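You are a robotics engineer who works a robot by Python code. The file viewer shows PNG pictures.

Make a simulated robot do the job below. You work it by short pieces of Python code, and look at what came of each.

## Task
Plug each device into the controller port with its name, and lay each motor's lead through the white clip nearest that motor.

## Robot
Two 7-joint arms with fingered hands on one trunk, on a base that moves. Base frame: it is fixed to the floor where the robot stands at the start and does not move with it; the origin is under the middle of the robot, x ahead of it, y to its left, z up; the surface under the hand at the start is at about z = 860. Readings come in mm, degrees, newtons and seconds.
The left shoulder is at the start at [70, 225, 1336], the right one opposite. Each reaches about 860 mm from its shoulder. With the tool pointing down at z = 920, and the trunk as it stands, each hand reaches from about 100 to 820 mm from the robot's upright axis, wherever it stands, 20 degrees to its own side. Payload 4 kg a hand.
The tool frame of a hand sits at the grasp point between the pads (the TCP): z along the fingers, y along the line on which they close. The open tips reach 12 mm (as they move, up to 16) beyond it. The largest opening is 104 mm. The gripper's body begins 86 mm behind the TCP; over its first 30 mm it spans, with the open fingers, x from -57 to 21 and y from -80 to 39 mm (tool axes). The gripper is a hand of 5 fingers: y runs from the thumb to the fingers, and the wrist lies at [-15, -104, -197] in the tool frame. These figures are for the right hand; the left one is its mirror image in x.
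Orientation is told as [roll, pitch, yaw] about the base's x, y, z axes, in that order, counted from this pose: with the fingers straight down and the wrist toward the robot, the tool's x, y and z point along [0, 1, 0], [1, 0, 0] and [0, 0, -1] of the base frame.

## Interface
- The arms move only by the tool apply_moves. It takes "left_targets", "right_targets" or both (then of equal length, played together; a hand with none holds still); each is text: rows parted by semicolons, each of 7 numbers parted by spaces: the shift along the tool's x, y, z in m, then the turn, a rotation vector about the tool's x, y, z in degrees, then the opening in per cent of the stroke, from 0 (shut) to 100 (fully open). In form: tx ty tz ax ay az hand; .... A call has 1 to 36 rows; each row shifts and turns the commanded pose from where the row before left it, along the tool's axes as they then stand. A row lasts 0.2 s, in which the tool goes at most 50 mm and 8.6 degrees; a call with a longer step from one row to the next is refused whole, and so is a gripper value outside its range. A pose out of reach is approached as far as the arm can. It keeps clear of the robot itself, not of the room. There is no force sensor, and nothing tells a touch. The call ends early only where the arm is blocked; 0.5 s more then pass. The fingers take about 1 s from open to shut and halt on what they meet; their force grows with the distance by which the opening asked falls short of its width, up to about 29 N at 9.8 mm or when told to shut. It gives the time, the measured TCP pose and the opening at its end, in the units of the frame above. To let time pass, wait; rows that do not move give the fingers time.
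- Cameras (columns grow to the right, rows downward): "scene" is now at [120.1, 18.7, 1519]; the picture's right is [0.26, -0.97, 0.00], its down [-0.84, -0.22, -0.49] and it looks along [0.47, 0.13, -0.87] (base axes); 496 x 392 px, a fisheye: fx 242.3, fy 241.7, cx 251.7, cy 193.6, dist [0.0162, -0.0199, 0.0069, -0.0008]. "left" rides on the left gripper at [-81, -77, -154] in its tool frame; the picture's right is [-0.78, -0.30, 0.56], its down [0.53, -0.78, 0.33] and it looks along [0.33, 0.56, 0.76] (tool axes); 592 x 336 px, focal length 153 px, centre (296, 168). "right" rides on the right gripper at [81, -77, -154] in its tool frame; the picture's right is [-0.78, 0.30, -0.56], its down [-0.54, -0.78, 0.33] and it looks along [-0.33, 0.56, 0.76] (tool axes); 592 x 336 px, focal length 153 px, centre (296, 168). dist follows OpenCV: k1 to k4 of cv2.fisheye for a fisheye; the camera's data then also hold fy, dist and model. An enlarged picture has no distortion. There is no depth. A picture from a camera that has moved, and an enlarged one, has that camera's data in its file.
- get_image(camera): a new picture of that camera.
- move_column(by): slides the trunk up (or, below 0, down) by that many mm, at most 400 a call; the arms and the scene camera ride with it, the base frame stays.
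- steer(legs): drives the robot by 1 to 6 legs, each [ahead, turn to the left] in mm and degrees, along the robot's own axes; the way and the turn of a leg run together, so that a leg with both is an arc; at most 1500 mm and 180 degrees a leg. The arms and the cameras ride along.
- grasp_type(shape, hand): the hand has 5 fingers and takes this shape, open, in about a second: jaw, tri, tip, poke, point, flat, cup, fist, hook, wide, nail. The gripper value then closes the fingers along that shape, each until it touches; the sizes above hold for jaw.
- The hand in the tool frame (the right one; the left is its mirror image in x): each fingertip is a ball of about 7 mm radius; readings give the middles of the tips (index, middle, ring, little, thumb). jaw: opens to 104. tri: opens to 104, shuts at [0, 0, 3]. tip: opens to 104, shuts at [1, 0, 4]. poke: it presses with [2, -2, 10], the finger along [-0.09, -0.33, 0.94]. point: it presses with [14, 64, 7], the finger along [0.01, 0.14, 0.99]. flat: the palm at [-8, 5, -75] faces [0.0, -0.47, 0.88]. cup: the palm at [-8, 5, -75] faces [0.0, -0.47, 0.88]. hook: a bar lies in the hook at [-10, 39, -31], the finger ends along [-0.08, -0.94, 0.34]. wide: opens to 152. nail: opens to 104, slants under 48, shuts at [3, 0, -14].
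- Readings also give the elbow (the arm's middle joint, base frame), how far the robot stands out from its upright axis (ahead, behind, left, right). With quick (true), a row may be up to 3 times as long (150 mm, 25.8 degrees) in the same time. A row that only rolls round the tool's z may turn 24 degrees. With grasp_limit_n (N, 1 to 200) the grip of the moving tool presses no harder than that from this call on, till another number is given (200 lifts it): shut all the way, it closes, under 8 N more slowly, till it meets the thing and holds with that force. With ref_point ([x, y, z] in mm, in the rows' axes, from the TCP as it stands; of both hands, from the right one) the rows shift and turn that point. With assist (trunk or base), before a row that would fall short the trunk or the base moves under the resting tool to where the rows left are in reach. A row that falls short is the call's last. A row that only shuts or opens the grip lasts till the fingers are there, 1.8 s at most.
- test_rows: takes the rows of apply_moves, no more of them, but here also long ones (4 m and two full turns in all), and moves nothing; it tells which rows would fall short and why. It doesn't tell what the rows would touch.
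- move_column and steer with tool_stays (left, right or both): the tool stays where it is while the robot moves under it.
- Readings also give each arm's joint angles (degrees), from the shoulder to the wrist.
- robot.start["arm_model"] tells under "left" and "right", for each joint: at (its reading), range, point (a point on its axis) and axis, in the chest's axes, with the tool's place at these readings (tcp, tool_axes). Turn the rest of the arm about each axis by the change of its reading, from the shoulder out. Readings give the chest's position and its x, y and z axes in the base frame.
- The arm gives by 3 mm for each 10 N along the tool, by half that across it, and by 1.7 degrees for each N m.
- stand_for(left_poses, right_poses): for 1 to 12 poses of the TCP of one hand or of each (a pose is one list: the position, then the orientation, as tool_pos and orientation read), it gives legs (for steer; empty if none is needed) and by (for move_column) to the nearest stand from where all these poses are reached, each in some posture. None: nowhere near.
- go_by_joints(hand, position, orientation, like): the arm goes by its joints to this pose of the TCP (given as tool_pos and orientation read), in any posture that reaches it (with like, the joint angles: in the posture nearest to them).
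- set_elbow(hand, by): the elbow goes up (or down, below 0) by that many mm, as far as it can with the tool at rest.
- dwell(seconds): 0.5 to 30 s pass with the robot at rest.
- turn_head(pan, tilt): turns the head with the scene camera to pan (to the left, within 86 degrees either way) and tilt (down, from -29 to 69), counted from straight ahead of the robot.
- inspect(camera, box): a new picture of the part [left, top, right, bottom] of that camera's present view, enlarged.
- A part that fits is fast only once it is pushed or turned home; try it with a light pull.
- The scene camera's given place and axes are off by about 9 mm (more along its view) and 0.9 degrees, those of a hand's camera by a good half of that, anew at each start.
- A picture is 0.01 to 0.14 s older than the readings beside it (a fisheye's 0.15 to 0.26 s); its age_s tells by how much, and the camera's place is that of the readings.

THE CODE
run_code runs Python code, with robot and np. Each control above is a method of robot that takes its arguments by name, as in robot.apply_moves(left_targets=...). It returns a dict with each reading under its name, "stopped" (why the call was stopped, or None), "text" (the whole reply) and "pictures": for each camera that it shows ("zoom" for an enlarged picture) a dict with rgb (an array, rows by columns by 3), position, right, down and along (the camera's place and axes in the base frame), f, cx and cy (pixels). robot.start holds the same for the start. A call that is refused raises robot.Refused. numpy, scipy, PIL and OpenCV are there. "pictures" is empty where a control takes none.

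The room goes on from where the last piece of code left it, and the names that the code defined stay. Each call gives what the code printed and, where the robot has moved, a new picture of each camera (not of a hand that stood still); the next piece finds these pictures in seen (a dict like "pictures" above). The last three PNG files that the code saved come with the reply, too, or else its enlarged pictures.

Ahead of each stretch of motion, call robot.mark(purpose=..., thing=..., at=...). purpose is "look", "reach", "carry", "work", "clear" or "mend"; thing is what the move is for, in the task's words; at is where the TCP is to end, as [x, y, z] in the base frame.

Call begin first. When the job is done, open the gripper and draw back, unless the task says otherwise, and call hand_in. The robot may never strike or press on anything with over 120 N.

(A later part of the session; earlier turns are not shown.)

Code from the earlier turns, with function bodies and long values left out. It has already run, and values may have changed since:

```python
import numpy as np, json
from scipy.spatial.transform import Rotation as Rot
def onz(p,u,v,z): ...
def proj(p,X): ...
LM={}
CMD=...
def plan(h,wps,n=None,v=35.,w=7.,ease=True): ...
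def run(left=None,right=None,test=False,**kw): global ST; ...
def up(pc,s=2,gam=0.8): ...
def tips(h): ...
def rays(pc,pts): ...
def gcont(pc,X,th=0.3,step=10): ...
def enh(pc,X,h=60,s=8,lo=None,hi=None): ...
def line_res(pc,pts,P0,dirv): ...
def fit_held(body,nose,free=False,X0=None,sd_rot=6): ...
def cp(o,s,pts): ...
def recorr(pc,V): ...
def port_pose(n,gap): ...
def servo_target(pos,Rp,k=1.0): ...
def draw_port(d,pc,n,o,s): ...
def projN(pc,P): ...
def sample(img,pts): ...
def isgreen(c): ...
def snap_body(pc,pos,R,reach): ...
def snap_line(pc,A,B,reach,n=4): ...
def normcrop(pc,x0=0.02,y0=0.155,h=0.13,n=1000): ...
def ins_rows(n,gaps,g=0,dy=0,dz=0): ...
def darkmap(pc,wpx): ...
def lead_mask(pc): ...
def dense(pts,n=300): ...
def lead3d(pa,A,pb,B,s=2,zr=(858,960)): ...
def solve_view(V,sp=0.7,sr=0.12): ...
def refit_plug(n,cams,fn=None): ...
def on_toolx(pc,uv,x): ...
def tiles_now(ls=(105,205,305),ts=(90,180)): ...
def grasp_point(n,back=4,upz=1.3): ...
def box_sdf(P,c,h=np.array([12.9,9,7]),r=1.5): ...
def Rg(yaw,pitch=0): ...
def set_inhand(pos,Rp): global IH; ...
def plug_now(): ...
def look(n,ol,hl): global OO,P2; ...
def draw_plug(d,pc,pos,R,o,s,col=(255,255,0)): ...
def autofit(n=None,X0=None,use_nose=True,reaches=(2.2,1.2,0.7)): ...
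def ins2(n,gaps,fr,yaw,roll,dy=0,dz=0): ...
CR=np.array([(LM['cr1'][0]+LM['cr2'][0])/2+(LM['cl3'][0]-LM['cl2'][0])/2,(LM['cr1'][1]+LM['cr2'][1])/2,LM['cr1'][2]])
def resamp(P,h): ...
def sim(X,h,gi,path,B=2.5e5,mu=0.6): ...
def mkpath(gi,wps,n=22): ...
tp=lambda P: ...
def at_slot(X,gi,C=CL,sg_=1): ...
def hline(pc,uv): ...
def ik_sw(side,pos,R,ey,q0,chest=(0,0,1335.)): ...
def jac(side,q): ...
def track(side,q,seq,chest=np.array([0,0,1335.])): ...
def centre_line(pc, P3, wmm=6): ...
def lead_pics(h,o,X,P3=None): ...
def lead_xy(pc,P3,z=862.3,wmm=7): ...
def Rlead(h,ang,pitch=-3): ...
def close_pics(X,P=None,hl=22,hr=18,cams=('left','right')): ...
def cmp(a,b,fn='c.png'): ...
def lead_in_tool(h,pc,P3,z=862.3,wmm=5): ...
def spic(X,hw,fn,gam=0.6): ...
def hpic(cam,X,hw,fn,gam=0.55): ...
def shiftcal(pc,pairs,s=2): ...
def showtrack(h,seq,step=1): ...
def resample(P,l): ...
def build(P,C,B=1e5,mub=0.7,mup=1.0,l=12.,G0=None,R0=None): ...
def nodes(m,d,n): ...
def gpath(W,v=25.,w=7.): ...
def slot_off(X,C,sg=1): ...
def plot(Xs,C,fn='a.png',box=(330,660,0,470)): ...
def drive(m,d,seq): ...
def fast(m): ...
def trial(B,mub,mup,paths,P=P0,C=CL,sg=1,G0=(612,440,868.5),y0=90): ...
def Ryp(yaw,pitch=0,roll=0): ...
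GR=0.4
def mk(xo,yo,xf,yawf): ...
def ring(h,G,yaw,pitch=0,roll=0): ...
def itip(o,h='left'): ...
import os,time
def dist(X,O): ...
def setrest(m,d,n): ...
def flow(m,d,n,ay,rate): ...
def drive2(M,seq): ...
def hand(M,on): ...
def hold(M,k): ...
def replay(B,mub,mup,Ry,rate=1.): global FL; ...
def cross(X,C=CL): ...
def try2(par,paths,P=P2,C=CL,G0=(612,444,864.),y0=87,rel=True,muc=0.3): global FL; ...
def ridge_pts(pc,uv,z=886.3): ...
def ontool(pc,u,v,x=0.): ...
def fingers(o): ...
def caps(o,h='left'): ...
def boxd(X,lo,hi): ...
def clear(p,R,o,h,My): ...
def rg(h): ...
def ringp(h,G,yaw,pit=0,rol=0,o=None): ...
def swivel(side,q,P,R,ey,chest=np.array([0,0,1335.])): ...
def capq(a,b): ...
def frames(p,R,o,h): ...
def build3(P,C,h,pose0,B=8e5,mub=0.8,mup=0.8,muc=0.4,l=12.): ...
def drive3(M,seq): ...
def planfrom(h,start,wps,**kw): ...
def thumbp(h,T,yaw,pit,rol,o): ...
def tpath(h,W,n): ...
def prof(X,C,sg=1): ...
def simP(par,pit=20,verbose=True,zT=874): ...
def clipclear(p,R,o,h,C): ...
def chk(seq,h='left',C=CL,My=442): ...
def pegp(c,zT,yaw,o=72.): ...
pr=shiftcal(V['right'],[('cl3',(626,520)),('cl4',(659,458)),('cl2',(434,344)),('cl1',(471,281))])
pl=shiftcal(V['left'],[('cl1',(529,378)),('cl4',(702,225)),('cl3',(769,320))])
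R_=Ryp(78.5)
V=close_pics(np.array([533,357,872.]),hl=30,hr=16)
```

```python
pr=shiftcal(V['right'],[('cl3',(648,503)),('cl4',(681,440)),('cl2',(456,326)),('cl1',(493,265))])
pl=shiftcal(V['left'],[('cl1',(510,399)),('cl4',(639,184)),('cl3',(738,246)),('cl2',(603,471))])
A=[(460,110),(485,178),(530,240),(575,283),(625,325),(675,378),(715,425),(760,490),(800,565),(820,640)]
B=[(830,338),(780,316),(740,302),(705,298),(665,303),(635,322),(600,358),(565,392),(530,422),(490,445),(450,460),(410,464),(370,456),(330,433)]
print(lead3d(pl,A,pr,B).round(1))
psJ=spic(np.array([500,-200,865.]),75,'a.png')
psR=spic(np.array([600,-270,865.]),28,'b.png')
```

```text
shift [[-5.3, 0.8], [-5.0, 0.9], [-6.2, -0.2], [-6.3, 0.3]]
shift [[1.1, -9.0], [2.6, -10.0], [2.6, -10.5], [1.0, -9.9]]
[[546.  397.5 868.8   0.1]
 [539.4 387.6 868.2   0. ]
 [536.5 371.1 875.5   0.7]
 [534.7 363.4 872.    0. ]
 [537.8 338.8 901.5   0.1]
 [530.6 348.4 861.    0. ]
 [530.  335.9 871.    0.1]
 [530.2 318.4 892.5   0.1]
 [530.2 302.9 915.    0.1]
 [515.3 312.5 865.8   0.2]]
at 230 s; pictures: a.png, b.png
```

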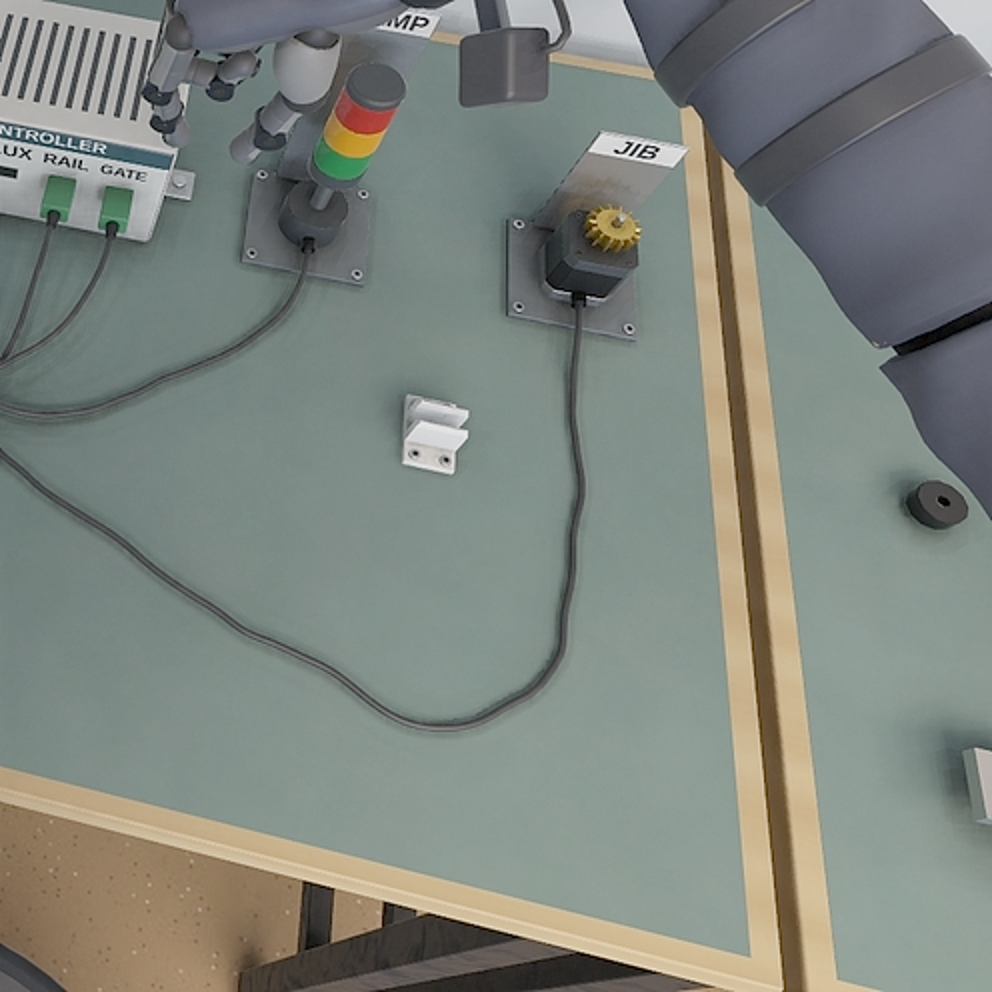

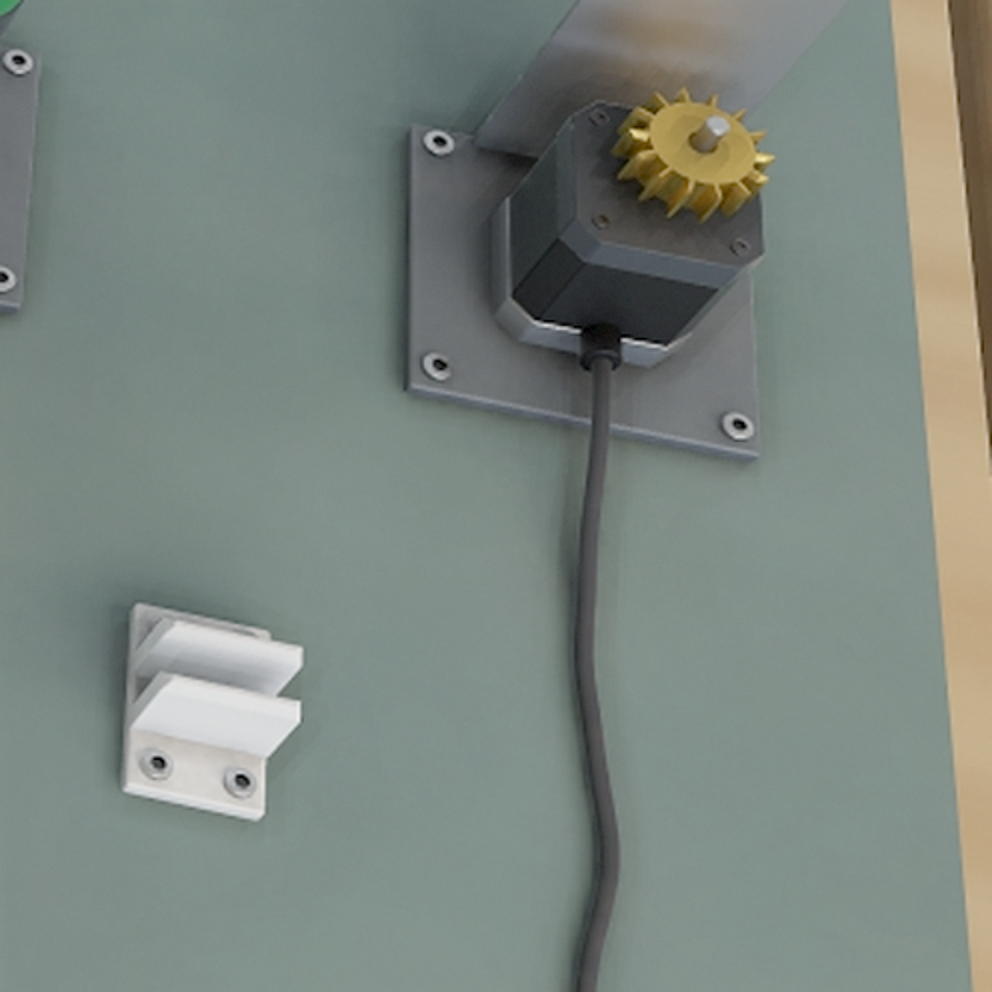

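```python
pj=shiftcal(psJ,[('j1',(518,306)),('j2',(629,328)),('j3',(518,224)),('cr1',(414,454)),('cr2',(445,460)),('l1',(252,254)),('l2',(357,274))])
pq=shiftcal(psR,[('j1',(437,366)),('j2',(738,425)),('j3',(438,142)),('cr1',(157,764)),('cr2',(240,781))])
root=[onz(pq,u/2,v/2,z) for u,v,z in ((601,365,873),(600,420,873.2),(598,470,872),(590,530,869),(586,600,866),(585,670,863.5))]
print(np.round(root,1))
JL=np.array([onz(pj,u/2,v/2,862.3) for u,v in ((576,440),(581,490),(575,540),(569,590),(563,640),(550,672),(522,698),(485,719),(440,728),(400,720),(370,702),(335,675),(295,655),(250,635),(205,603),(165,578),(125,545),(75,513),(40,488),(3,455))])
print(JL.round(0).tolist())
print('gear',np.round([onz(pq,u/2,v/2,918) for u,v in ((715,132),(617,150),(773,160),(690,215))],1))
```

```text
shift [[-0.5, -0.1], [-0.4, -0.3], [-0.6, 0.0], [-0.4, 0.3], [-0.4, -0.0], [0.1, 0.6], [0.0, 0.1]]
shift [[-1.3, 0.3], [-0.7, -0.4], [-1.0, -0.3], [-0.5, 0.3], [-0.9, -0.2]]
[[ 644.5 -297.8  873. ]
 [ 628.5 -297.1  873.2]
 [ 615.2 -297.   872. ]
 [ 600.3 -296.4  869. ]
 [ 583.1 -296.7  866. ]
 [ 566.  -297.4  863.5]]
[[552.0, -300.0, 862.0], [519.0, -302.0, 862.0], [485.0, -298.0, 862.0], [452.0, -294.0, 862.0], [421.0, -290.0, 862.0], [400.0, -283.0, 862.0], [382.0, -268.0, 862.0], [365.0, -249.0, 862.0], [354.0, -226.0, 862.0], [353.0, -205.0, 862.0], [359.0, -189.0, 862.0], [369.0, -169.0, 862.0], [375.0, -147.0, 862.0], [381.0, -122.0, 862.0], [393.0, -95.0, 862.0], [402.0, -71.0, 862.0], [417.0, -46.0, 862.0], [429.0, -15.0, 862.0], [440.0, 8.0, 862.0], [456.0, 34.0, 862.0]]
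gear [[ 679.8 -301.6  918. ]
 [ 668.9 -279.9  918. ]
 [ 674.8 -314.   918. ]
 [ 654.2 -295.4  918. ]]
at 230 s; pictures: none, as the robot has not moved
```

```python
def clearJ(p,R,o):
    dm=db=dl=1e9;My=-297.8
    for a,b,r in caps(o,'right'):
        X=p+(R@(a+(b-a)*np.linspace(0,1,7)[:,None]).T).T
        cyl=lambda c,rad,top:np.hypot(np.maximum(np.hypot(X[:,0]-c[0],X[:,1]-c[1])-rad,0),np.maximum(X[:,2]-top,0))
        dm=min(dm,(np.minimum.reduce([boxd(X,(653.3,My-21.5,860),(696,My+21.5,905)),cyl((674.4,My),18.5,922),boxd(X,(645,My-5,860),(654,My+5,878)),boxd(X,(634.6,My-40,860),(714,My+40,863)),boxd(X,(704,My-35,860),(709,My+35,967))])-r).min())
        dl=min(dl,(np.minimum(cyl((674,-127.7),22,1002),boxd(X,(633,-25,860),(760,172,958)))-r).min());db=min(db,(X[:,2]-r-860).min())
    return dm,dl,db
for yaw,rol,gx in ((90,-35,626),(90,-40,626),(85,-40,626),(80,-40,626),(90,-45,626)):
    a,b,c=ringp('right',(gx,-297.2,868.3),yaw,0,rol,13.);print(yaw,rol,np.round(clearJ(a-[0,0,2.3],b,13),1),np.round(clearJ(a-[0,0,2.3],b,0.4),1))
PJ=np.r_[[[646,-297.8,873],[630,-297.2,872.8],[612,-297,869],[583,-296.7,864]],JL,[[475,52,862.3],[490,62,862.3],[505,70,862.3]]]
def mirT(W): return [[w[0]+1.15,144.06-w[1],w[2],-w[3],w[4],-w[5],w[6]] for w in W]
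def simJ(par,T1=(495,342)):
    p0=ringp('right',(622,-297.2,861.5),88,0,-40);M=build3(PJ,CR,'right',(p0[0]-[0,0,2.3],p0[1],p0[2]),*par);M['last']=p0;Xs=[]
    s=planfrom('right',p0,[ringp('right',(580,-293,884),74,6,-32),ringp('right',(522,-260,902),54,13,-22),ringp('right',(499,-199,900),42,19,-12)],v=18,w=6);Xs.append(drive3(M,s))
    T=s[-1][0]-[0,0,2.3]+s[-1][1]@caps(GR,'right')[3][0]
    s=tpath('right',[[*T,42,19,-12,GR]]+mirT([[*T1,887,-39,17,10,GR],[*T1,880,-38,11,8,22],[*T1,877,-36,6,6,44]]),8);Xs.append(drive3(M,s))
    s=tpath('right',mirT([[*T1,877,-36,6,6,44],[*T1,873.5,-31,2,2,51],[*T1,871,-28,0,0,58],[*T1,870.5,-24,0,0,65],[*T1,870.5,-20,0,0,72]]),8);Xs.append(drive3(M,s))
    i=np.hypot(Xs[-1][:,0]-T1[0],Xs[-1][:,1]-(144-T1[1])).argmin();zt=Xs[-1][i,2]
    s=tpath('right',mirT([[*T1,870.5,-20,0,0,72],[491,344,870.5,15,0,0,72]]),5)+[pegp((533.5,-213),871,-y) for y in (22,30,38,46,54,62,69,75)];Xs.append(drive3(M,s))
    print(par,[cross(X,CR) for X in Xs[:3]],'z at thumb %.0f'%zt,prof(Xs[3],CR,-1));return Xs
print(CR);t0=time.time();out_=simJ((8e5,0.8,1.0,0.6))+simJ((5e5,0.8,1.4,0.9));print(time.time()-t0)
plot(out_,CR,'a.png',box=(330,660,-330,90))
```

```text
90 -35 [  2.4 107.2   1.3] [  2.6 111.8   0.9]
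90 -40 [  2.4 107.9   1.4] [  2.6 112.4   0.9]
85 -40 [  1.5 105.3   1.4] [  2.1 110.    0.9]
80 -40 [  0.6 103.    1.4] [  1.6 107.9   0.9]
90 -45 [  2.5 108.6   1.4] [  2.6 112.9   1. ]
[ 534.17587987 -213.01415255  866.09104299]
(800000.0, 0.8, 1.0, 0.6) ['off -5 z 899 hd 136', 'off 3 z 887 hd 135', 'off 4 z 887 hd 131'] z at thumb 885 [(0, 874), (-2, 875), (0, 875), (1, 875), (-2, 874)]
(500000.0, 0.8, 1.4, 0.9) ['off -6 z 899 hd 137', 'off 2 z 887 hd 132', 'off 3 z 886 hd 130'] z at thumb 879 [(0, 878), (-3, 878), (-1, 877), (1, 877), (-2, 874)]
73.45829820632935
at 230 s; pictures: a.png
```

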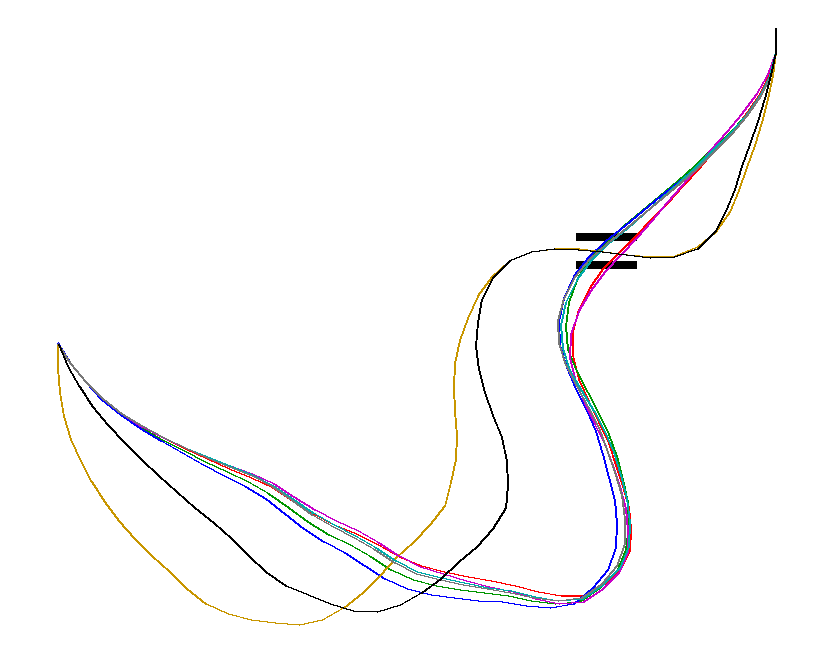

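```python
hov=ringp('right',(623,-297.2,897),90,0,-38,13.)
CMDs=dict(CMD);CMD['right']=[CMD['right'][0],CMD['right'][1],100.]
N=20
seqR=plan('right',[((568,-190,985),Ryp(88,0,-18),45.),ringp('right',(600,-285,925),90,0,-34,13.),hov],n=N)
seqL=plan('left',[((530,290,1005),Ryp(15),90.),((565,160,1025),Ryp(-64),100.)],n=N)
CMD.update(CMDs)
oL=showtrack('left',seqL,5);oR=showtrack('right',seqR,5)
print(np.round([clearJ(a-[0,0,2.3],b,c) for a,b,c in seqR]).min(0))
st=lambda s:max(np.degrees(Rot.from_matrix(a[1].T@b[1]).magnitude()) for a,b in zip(s,s[1:]));print(st(seqL),st(seqR))
run(left=seqL,right=seqR,test=True)
```

```text
0 [531. 345. 943.] [ 15.  19.  -9. 101. -12. -96.  60.] el [ 172.  328. 1038.] wr [ 459.  268. 1141.]
5 [530. 306. 995.] [ 15.  25. -10. 112.   5. -93.  40.] el [ 168.  364. 1051.] wr [ 430.  274. 1192.]
10 [ 534.  252. 1015.] [ 19.  31. -13. 113.  30. -84.  14.] el [ 179.  393. 1072.] wr [ 434.  285. 1212.]
15 [ 551.  195. 1024.] [ 29.  31. -20. 102.  52. -82. -17.] el [ 225.  389. 1094.] wr [ 486.  279. 1221.]
19 [ 565.  160. 1025.] [ 37.  27. -25.  91.  62. -85. -36.] el [ 264.  368. 1109.] wr [ 533.  261. 1222.]
0 [ 580.  -49. 1020.] [ 56.  24. -55.  78.  79. -72. -48.] el [ 333. -343. 1173.] wr [ 574. -152. 1219.]
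5 [ 569. -124. 1007.] [ 50.  36. -52.  88.  80. -67. -55.] el [ 289. -406. 1166.] wr [ 541. -227. 1203.]
10 [ 570. -209.  977.] [ 41.  47. -47.  90.  84. -58. -72.] el [ 235. -455. 1164.] wr [ 511. -312. 1166.]
15 [ 604. -278.  926.] [  34.   47.  -42.   78.   92.  -49. -100.] el [ 213. -456. 1147.] wr [ 511. -383. 1100.]
19 [ 634. -297.  890.] [  33.   41.  -39.   64.   98.  -47. -118.] el [ 224. -431. 1127.] wr [ 525. -402. 1054.]
[22. 67. 30.]
7.367700000000016 2.4856019801648577
every row is in reach
left fingertips at the last pose, as now bent (base frame): [[583.0, 123.0, 1020.0], [572.0, 168.0, 1071.0], [585.0, 178.0, 1079.0], [594.0, 183.0, 1085.0], [546.0, 199.0, 1021.0]]
right fingertips at the last pose, as now bent (base frame): [[637.0, -280.0, 887.0], [612.0, -301.0, 932.0], [620.0, -304.0, 949.0], [625.0, -305.0, 961.0], [636.0, -315.0, 888.0]]
at 230 s; pictures: scene
```

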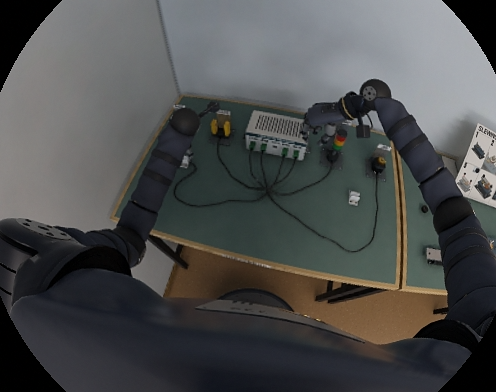

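```python
robot.mark(purpose="reach",thing="JIB motor's lead (right hand; the left draws back)",at=[float(x) for x in hov[0]])
ST=robot.grasp_type(shape='nail',hand='right');CMD['right'][2]=100.;print(ST['stopped'],ST['right_fingertips'])
run(left=seqL,right=seqR,grasp_limit_n=20);print(ST['left_elbow'],ST['right_elbow'],np.round(tips('right'),1)[[0,4]])
V=close_pics(np.array([622,-297,872.]),hl=16,hr=34)
ps=spic(np.array([622,-297,872.]),16,'c.png')
```

```text
None [[0.6, 57.7, 2.3], [-8.2, -4.1, -46.5], [-24.8, -6.8, -56.1], [-36.1, -8.4, -61.7], [0.2, -59.5, 2.1]]
t 235.4 stopped None chest [1.6, -1.6, 1335.5]
left pos [ 566.1  160.3 1022.9] ori [-0.3, -0.2, -64.0] open 98.7 err [ 1.1  0.3 -2.1] [-0.31  0.18 -0.  ] q [37.2, 27.8, -25.1, 90.7, 63.1, -83.8, -35.7] tips [0.1, 58.4, 1.8] [0.0, -58.9, 1.8]
right pos [ 635.6 -297.8  889.1] ori [-37.5, -0.4, 90.1] open 14.3 err [ 1.3 -0.6 -0.6] [0.4 0.5 0.1] q [33.4, 40.2, -38.1, 63.6, 97.5, -47.5, -117.8] tips [3.3, 14.1, -13.6] [2.0, -14.9, -14.8]
[264.0, 370.4, 1108.9] [226.8, -429.5, 1127.1] [[ 624.7 -283.8  898. ]
 [ 625.  -312.8  899.5]]
at 235 s; pictures: scene, right, left, a.png, b.png, c.png
```

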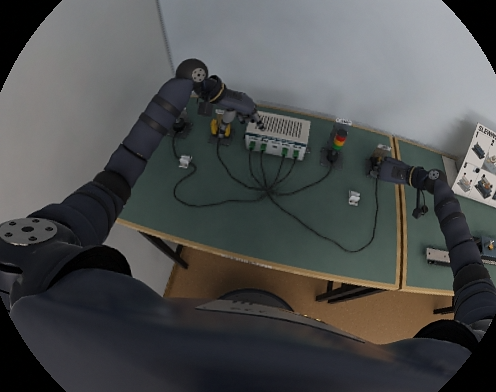

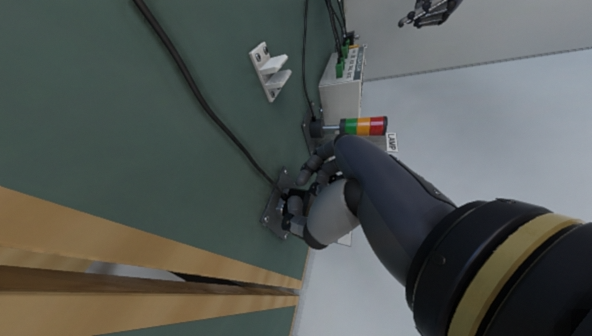

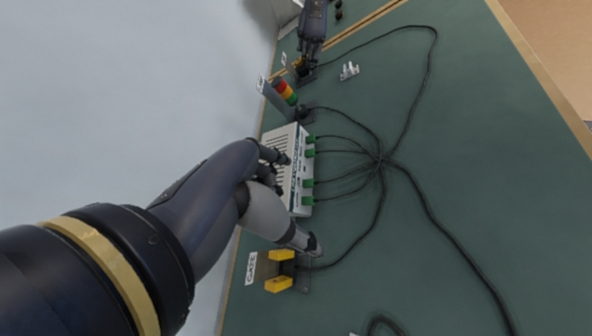

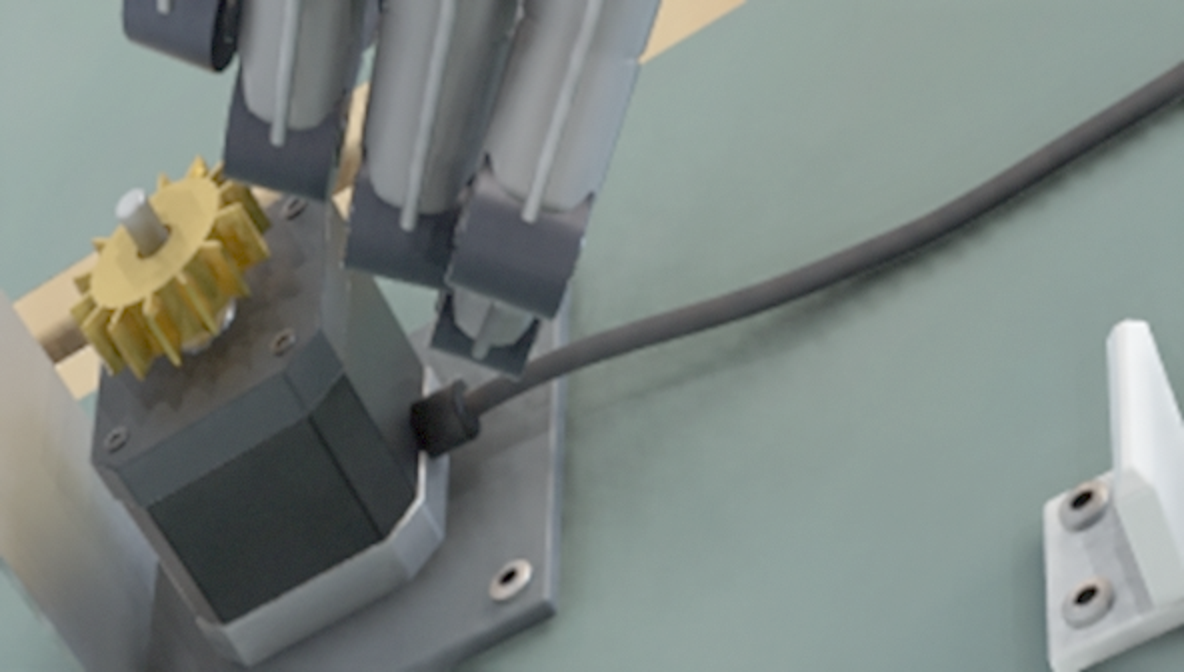

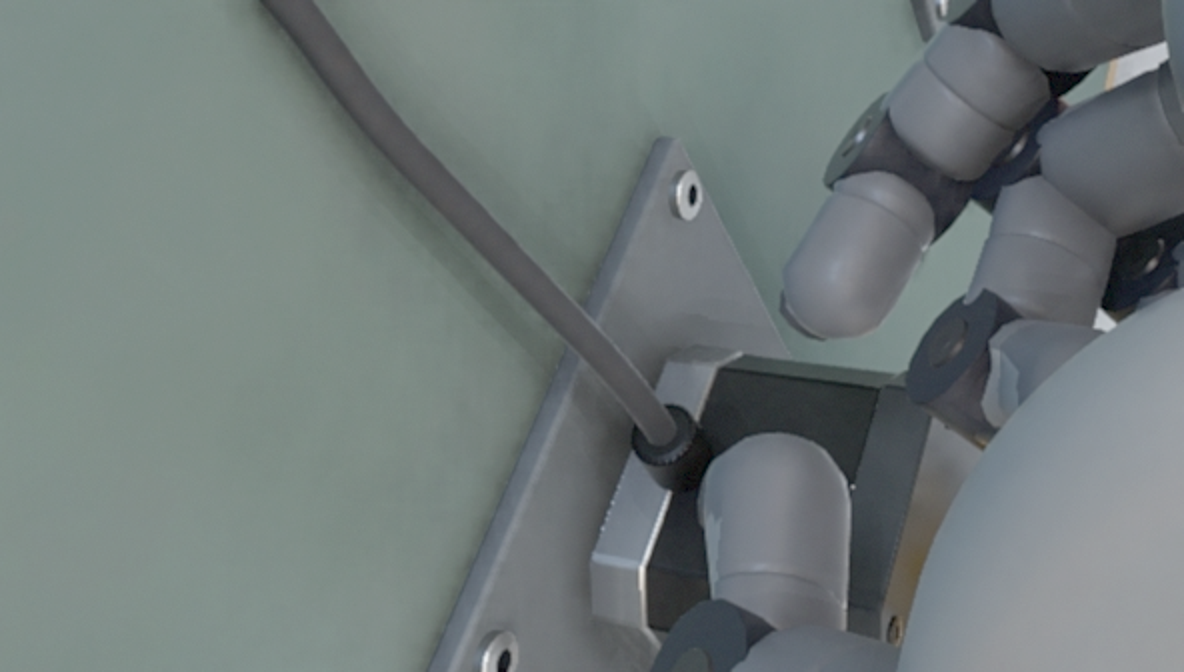

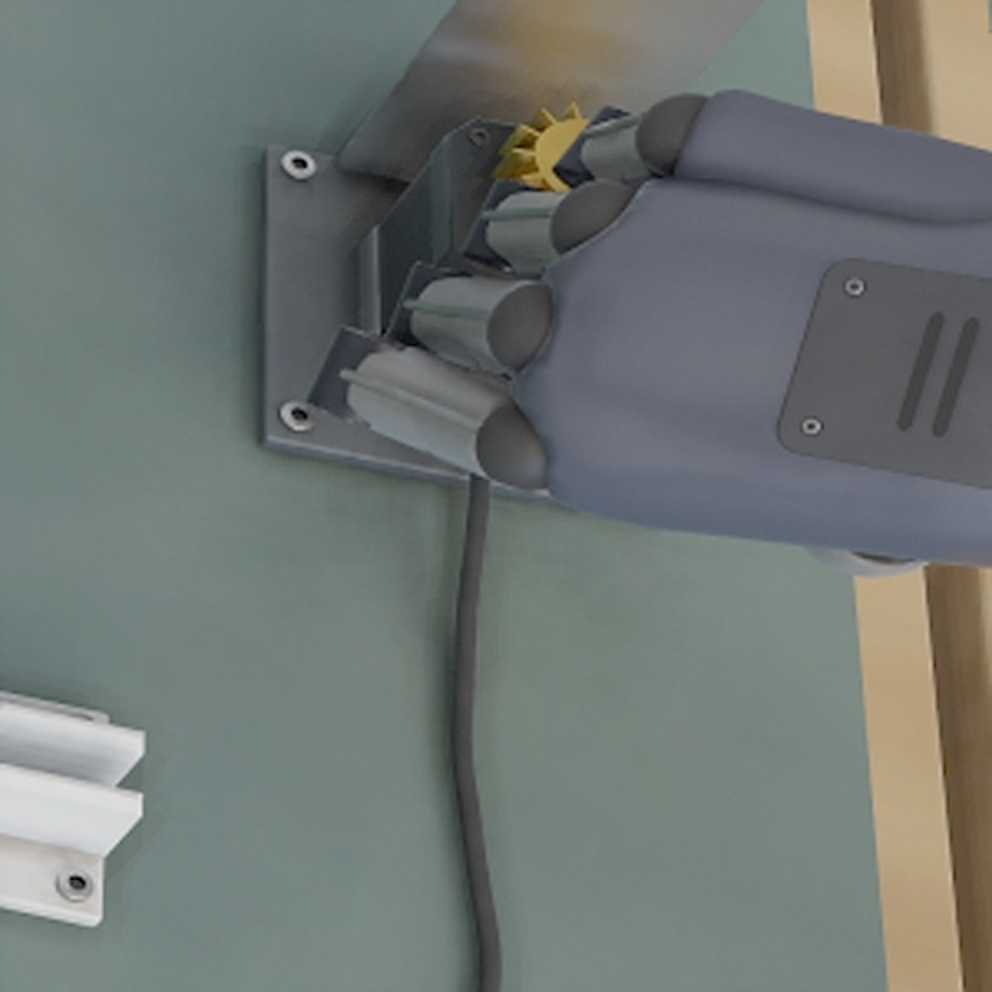

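```python
LM['cr3']=np.array([552.05,-204.0,866.1]);LM['cr4']=np.array([552.1,-222.0,866.1])
pl=shiftcal(V['left'],[('j1',(511,577)),('cr3',(1087,598)),('cr4',(1084,501))])
pr=shiftcal(V['right'],[('j1',(690,195)),('j2',(502,659))])
A=[(662,428),(630,387),(600,352),(570,320),(540,290),(500,251),(450,201),(400,147),(350,85),(300,20)]
B=[(470,404),(510,382),(550,365),(600,347),(650,331),(700,316),(760,298),(830,271),(900,241),(960,211),(1050,158)]
print(lead3d(pr,A,pl,B,zr=(858,895)).round(1))
for t in np.array(tips('right'))[[0,4]]: print(t.round(1),(proj(pr,t)*2).round(0),(proj(pl,t)*2).round(0))
```

```text
shift [[3.9, -1.3], [2.0, -0.0], [2.6, -0.5]]
shift [[-4.9, -5.6], [-4.6, -7.4]]
[[ 645.  -297.7  872.8    0.4]
 [ 634.3 -297.9  872.2    0.3]
 [ 626.3 -297.9  871.2    0.4]
 [ 619.4 -297.8  870.     0.6]
 [ 613.5 -297.7  868.5    0.5]
 [ 605.8 -297.8  866.8    0.1]
 [ 596.7 -297.8  864.8    0.5]
 [ 587.3 -298.   863.5    0.4]
 [ 577.6 -297.9  862.8    0.5]
 [ 568.2 -297.9  862.5    0.5]]
[ 624.7 -283.8  898. ] [836. 269.] [511. 259.]
[ 625.  -312.8  899.5] [777. 497.] [511. 118.]
at 235 s; pictures: none, as the robot has not moved
```

```python
Pq,Rn,_=ringp('right',(624.6,-297.3,869.0),90,-1,-38,13.)
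p0=CMD['right'][0].copy()
seq=[(Pq+np.array([p0[0]-Pq[0],0,0])*k+[0,0,dz],Ryp(90,-1*(1-k),-38),13.) for k,dz in ((0.75,21),(0.45,12),(0.2,5),(0.05,1.2),(0,0))]
robot.mark(purpose="reach",thing="JIB motor's lead",at=[float(x) for x in Pq])
run(right=seq,grasp_limit_n=8);print(np.round(tips('right'),1)[[0,4]])
V=close_pics(np.array([625,-297,870.]),hl=14,hr=24)
```

```text
t 236.9 stopped None chest [1.4, -1.6, 1335.5]
right pos [ 637.2 -296.8  862.8] ori [-37.9, -1.0, 90.1] open 14.0 err [1.3 0.3 1.1] [-0.   0.1  0.1] q [32.7, 36.7, -36.6, 57.4, 99.4, -47.5, -124.6] tips [3.3, 14.1, -13.6] [2.5, -15.0, -15.0]
[[ 626.2 -282.9  871.7]
 [ 626.  -312.   872.8]]
at 237 s; pictures: scene, right, a.png, b.png
```

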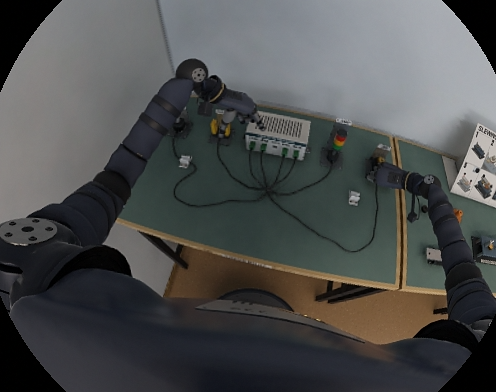

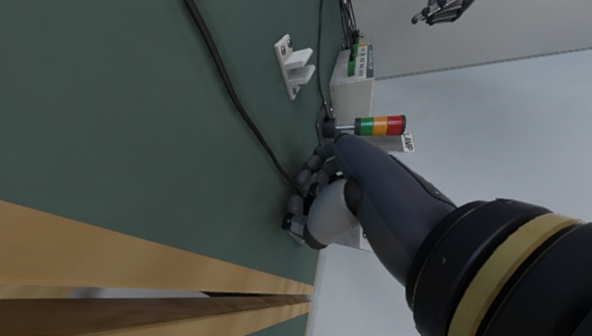

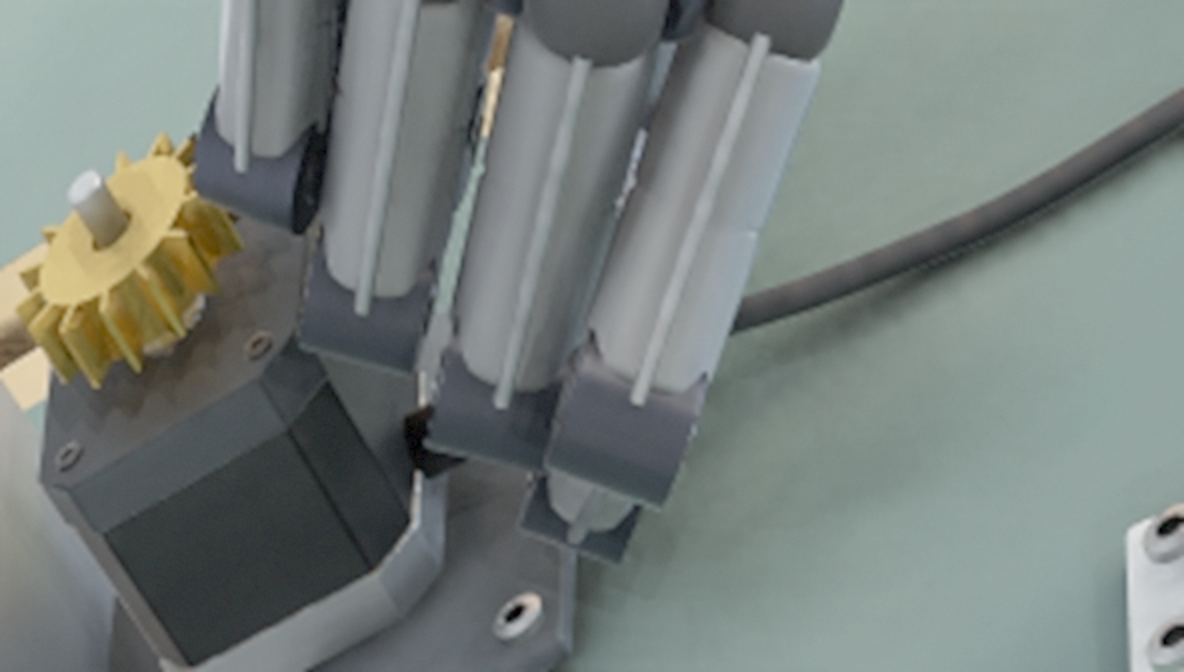

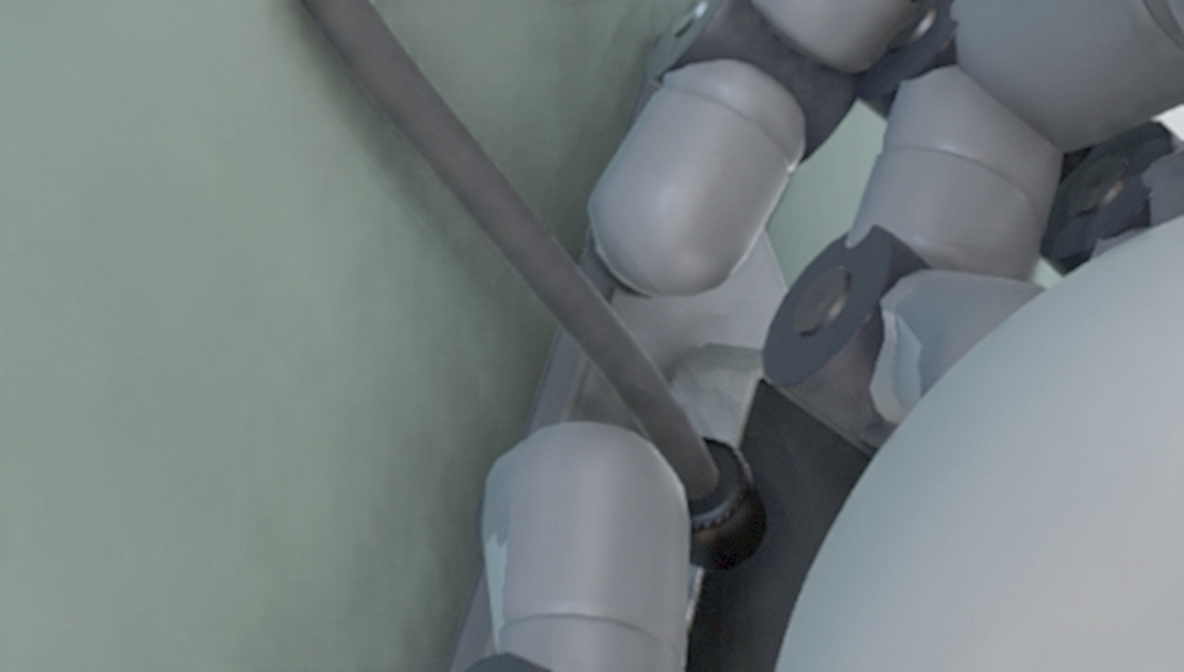

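```python
GL=np.array([645.0,-297.7,872.8])
pr=shiftcal(V['right'],[(GL,(697,483))])
pl=shiftcal(V['left'],[('j1',(517,614))])
for t in np.array(tips('right'))[[0,4]]: print(t.round(1),(proj(pr,t)*2).round(0),(proj(pr,t-[0,0,1])*2).round(0),(proj(V['right'],t)*2).round(0))
print((projN(pr,np.array([[634.3,-297.9,872.2],[626.3,-297.9,871.2],[619.4,-297.8,870],[605.8,-297.8,866.8]]))*2).round(0))
im,d=up(pr,2,0.55)
for t,r0 in zip(np.array(tips('right'))[[0,4]],(7,7.5)):
    u=proj(pr,t)*2;r=r0*pr['f']*2/((t-pr['position'])@pr['along']);d.ellipse([u[0]-r,u[1]-r,u[0]+r,u[1]+r],outline=(255,255,0))
for X in ([634.3,-297.9,872.2],[626.3,-297.9,871.2],[619.4,-297.8,870],[605.8,-297.8,866.8]): v=proj(pr,X)*2;d.ellipse([v[0]-3,v[1]-3,v[0]+3,v[1]+3],outline=(255,0,0))
im.save('b.png')
```

```text
shift [[-0.3, 1.0]]
shift [[3.8, 1.0]]
[ 626.2 -282.9  871.7] [679. 216.] [667. 215.] [679. 214.]
[ 626.  -312.   872.8] [592. 534.] [580. 532.] [592. 532.]
[[660. 423.]
 [624. 372.]
 [587. 323.]
 [497. 221.]]
at 237 s; pictures: b.png
```

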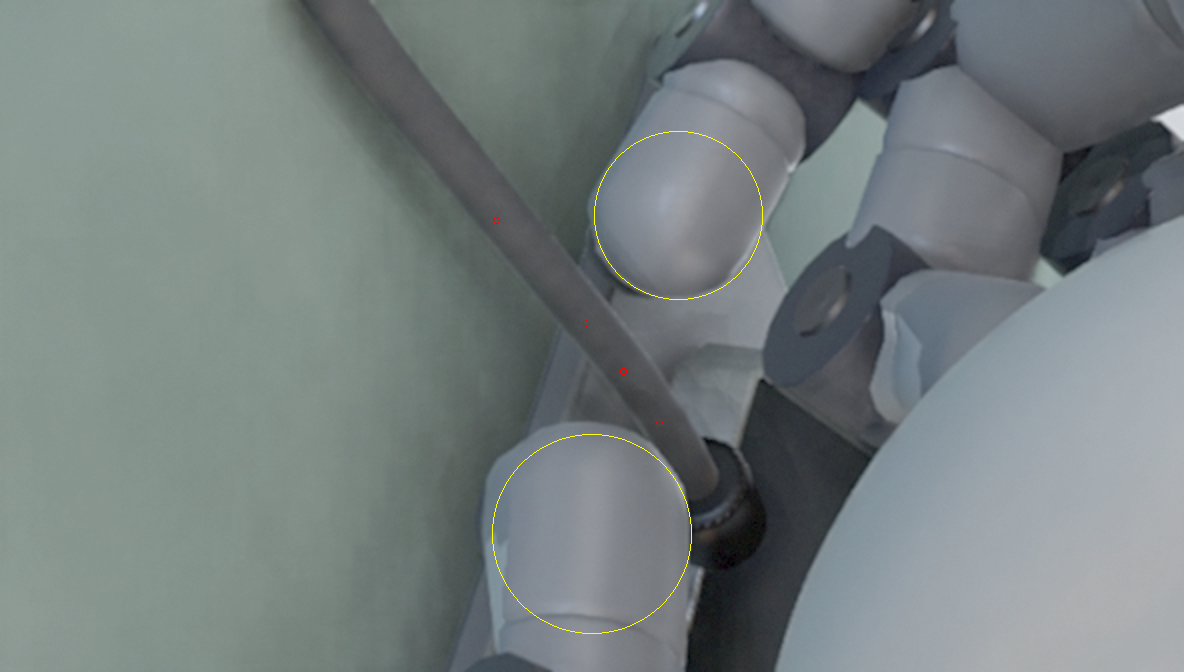

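```python
Pq=Pq+[0,-0.3,-4.0];Rn=Ryp(90,-1.5,-38)
run(right=[(Pq+[0,0,1.5],Rn,13.),(Pq,Rn,13.),(Pq,Rn,9.5)],grasp_limit_n=8);print(np.round(tips('right'),1)[[0,4]])
V=close_pics(np.array([625,-297,870.]),hl=14,hr=24)
```

```text
t 238.4 stopped None chest [1.2, -1.7, 1335.5]
right pos [ 637.1 -296.5  858.9] ori [-37.7, -1.5, 90.1] open 9.1 err [1.2 0.9 1.2] [-0.    0.3   0.11] q [32.7, 36.1, -36.1, 55.8, 100.2, -48.0, -126.0] tips [3.6, 9.7, -15.0] [2.6, -11.1, -16.6]
[[ 625.1 -287.1  868.8]
 [ 624.9 -307.9  870.1]]
at 238 s; pictures: scene, right, a.png, b.png
```

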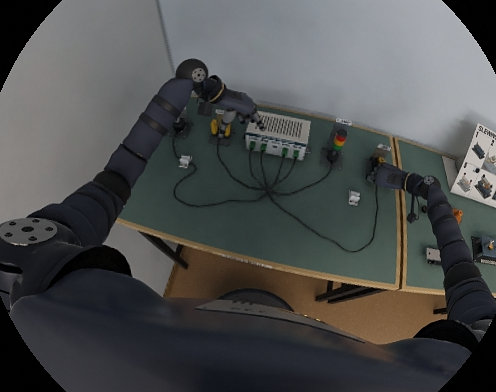

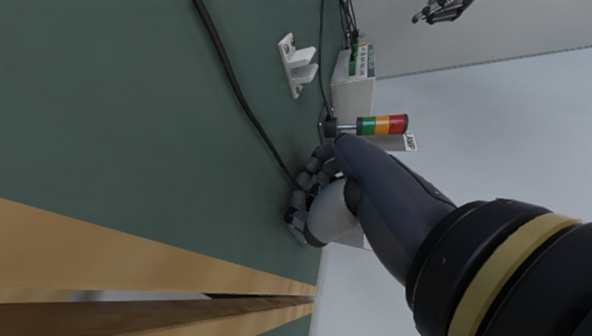

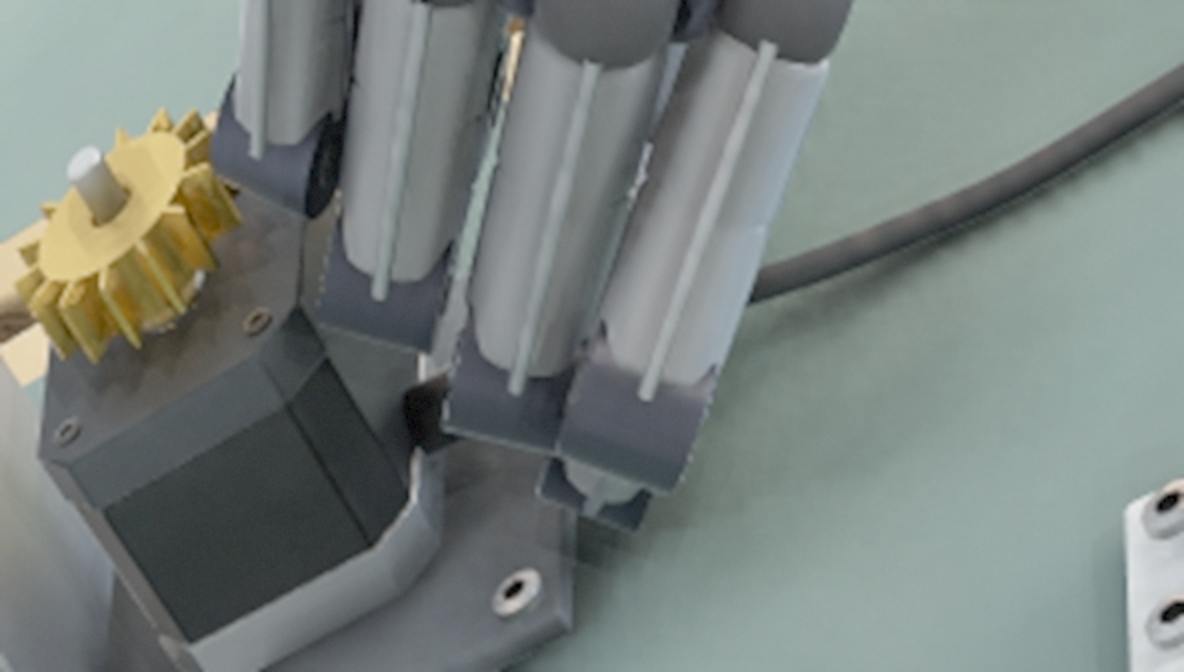

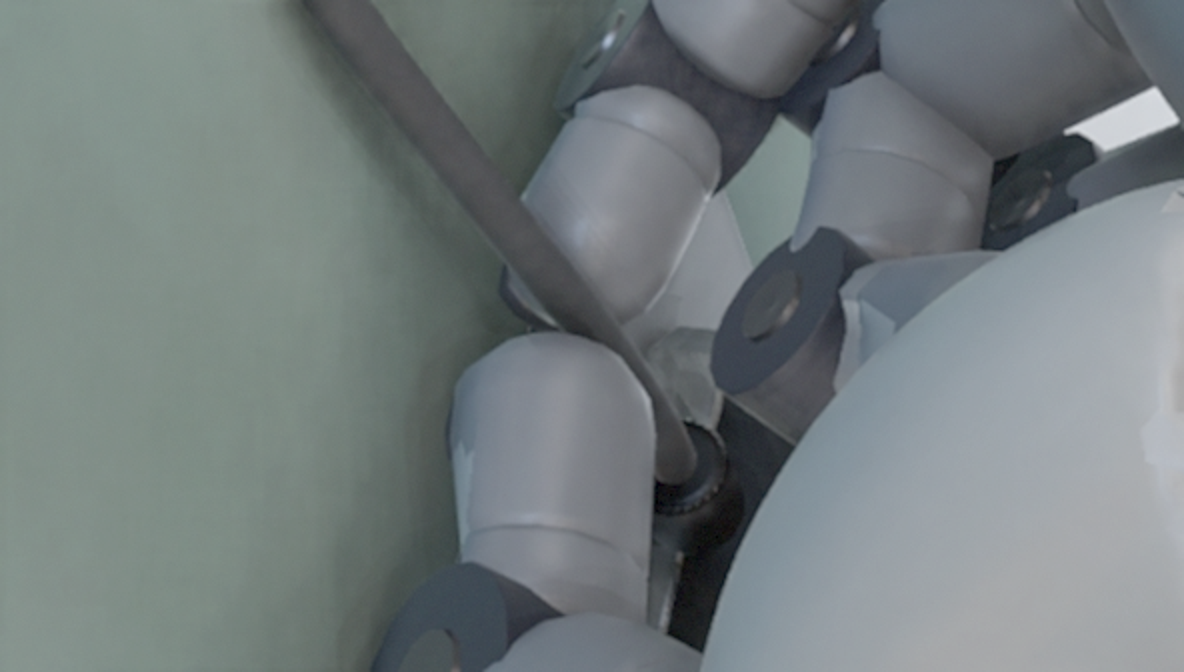

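```python
Pq=Pq+[0.8,0,-1.4]
run(right=[(Pq,Rn,9.5),(Pq,Rn,5.5)],grasp_limit_n=8);print(np.round(tips('right'),1)[[0,4]])
V=close_pics(np.array([625,-297,870.]),hl=14,hr=24)
```

```text
t 239.5 stopped None chest [1.0, -1.4, 1335.5]
right pos [ 638.1 -298.4  857.2] ori [-37.8, -1.5, 90.1] open 6.3 err [ 1.4 -1.   0.9] [-0.    0.2   0.11] q [33.0, 35.8, -36.0, 55.2, 100.2, -48.1, -126.3] tips [4.6, 7.6, -16.1] [3.2, -7.0, -17.7]
[[ 624.6 -291.1  867.3]
 [ 624.7 -305.7  869. ]]
at 239 s; pictures: scene, a.png, b.png
```

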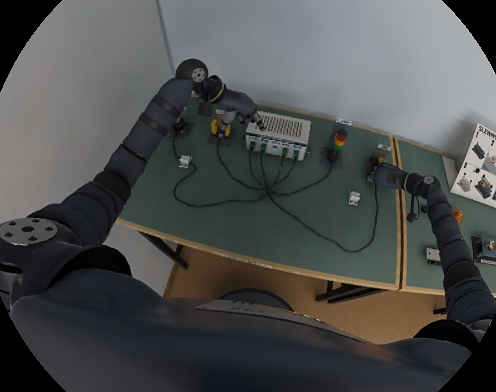

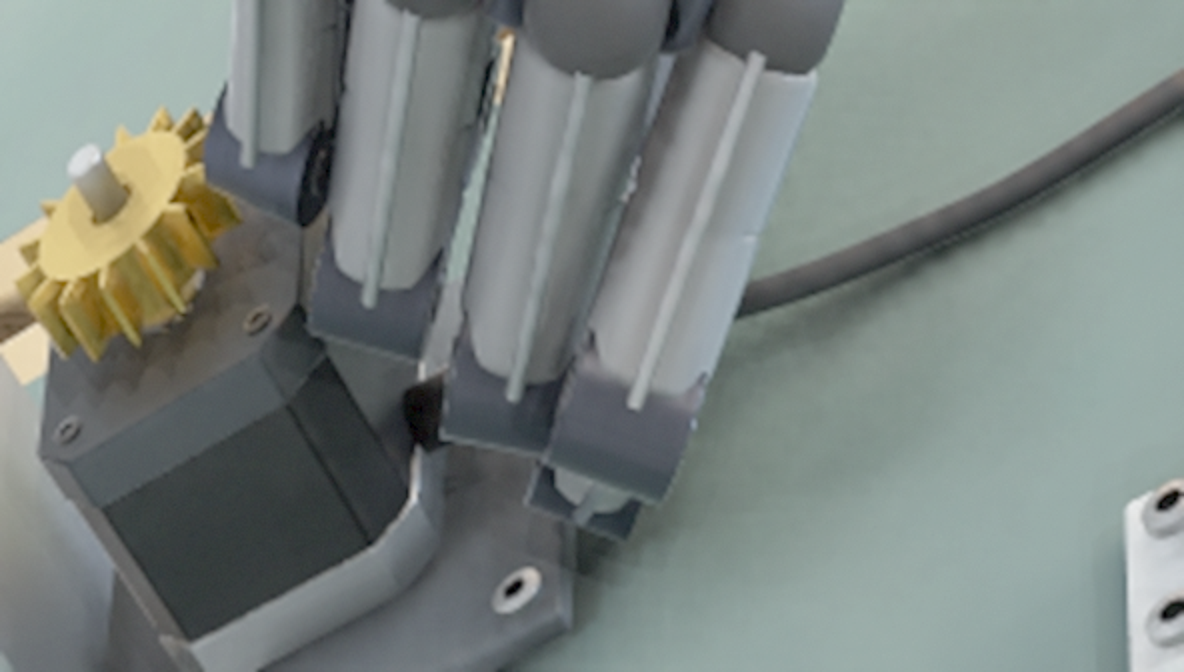

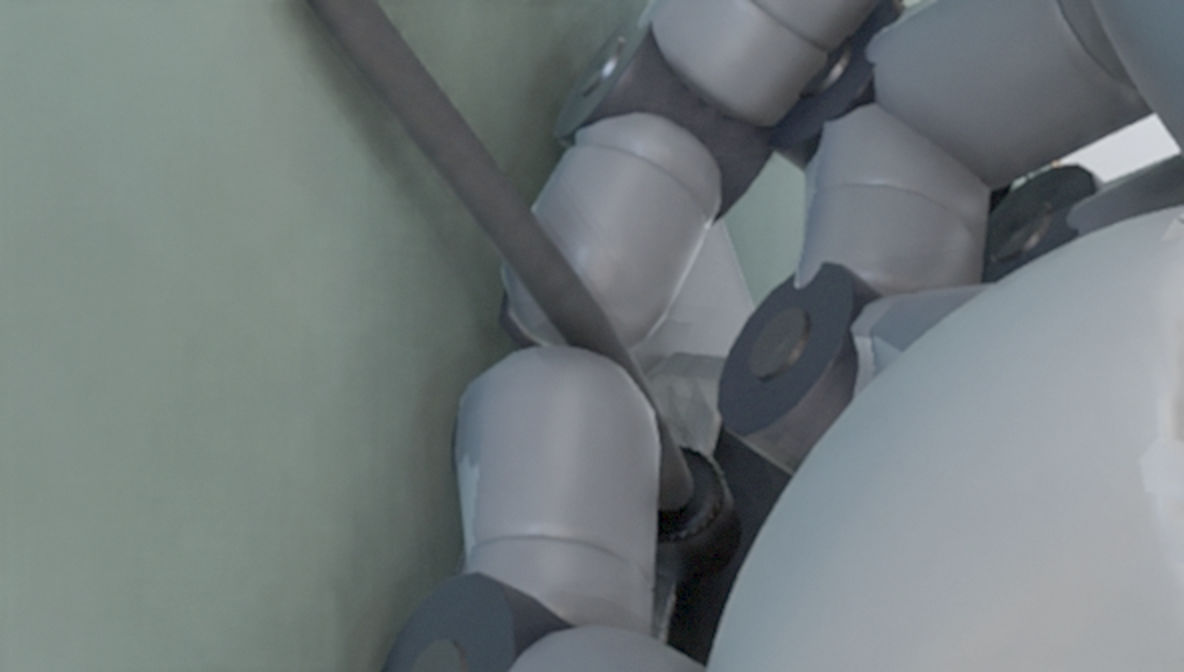

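```python
run(right=[(Pq+np.array([-7.5,0.2,0.2])*t,Rn,GR) for t in (0.02,0.06,0.12,0.2,0.3,0.42,0.56,0.7,0.85,1.0)],grasp_limit_n=2)
print(np.round(tips('right'),1)[[0,4]])
V=close_pics(np.array([620,-297,871.]),hl=14,hr=24)
```

```text
t 241.9 stopped None chest [1.4, -1.3, 1335.5]
right pos [ 631.2 -295.8  858.1] ori [-37.8, -1.5, 90.0] open 3.2 err [2.  1.4 1.6] [0.   0.2  0.01] q [31.6, 36.9, -35.8, 57.8, 100.0, -47.4, -125.1] tips [4.4, 7.8, -14.0] [2.1, -9.2, -14.0]
[[ 619.1 -288.2  866.7]
 [ 621.  -305.3  867.6]]
at 242 s; pictures: scene, right, a.png, b.png
```

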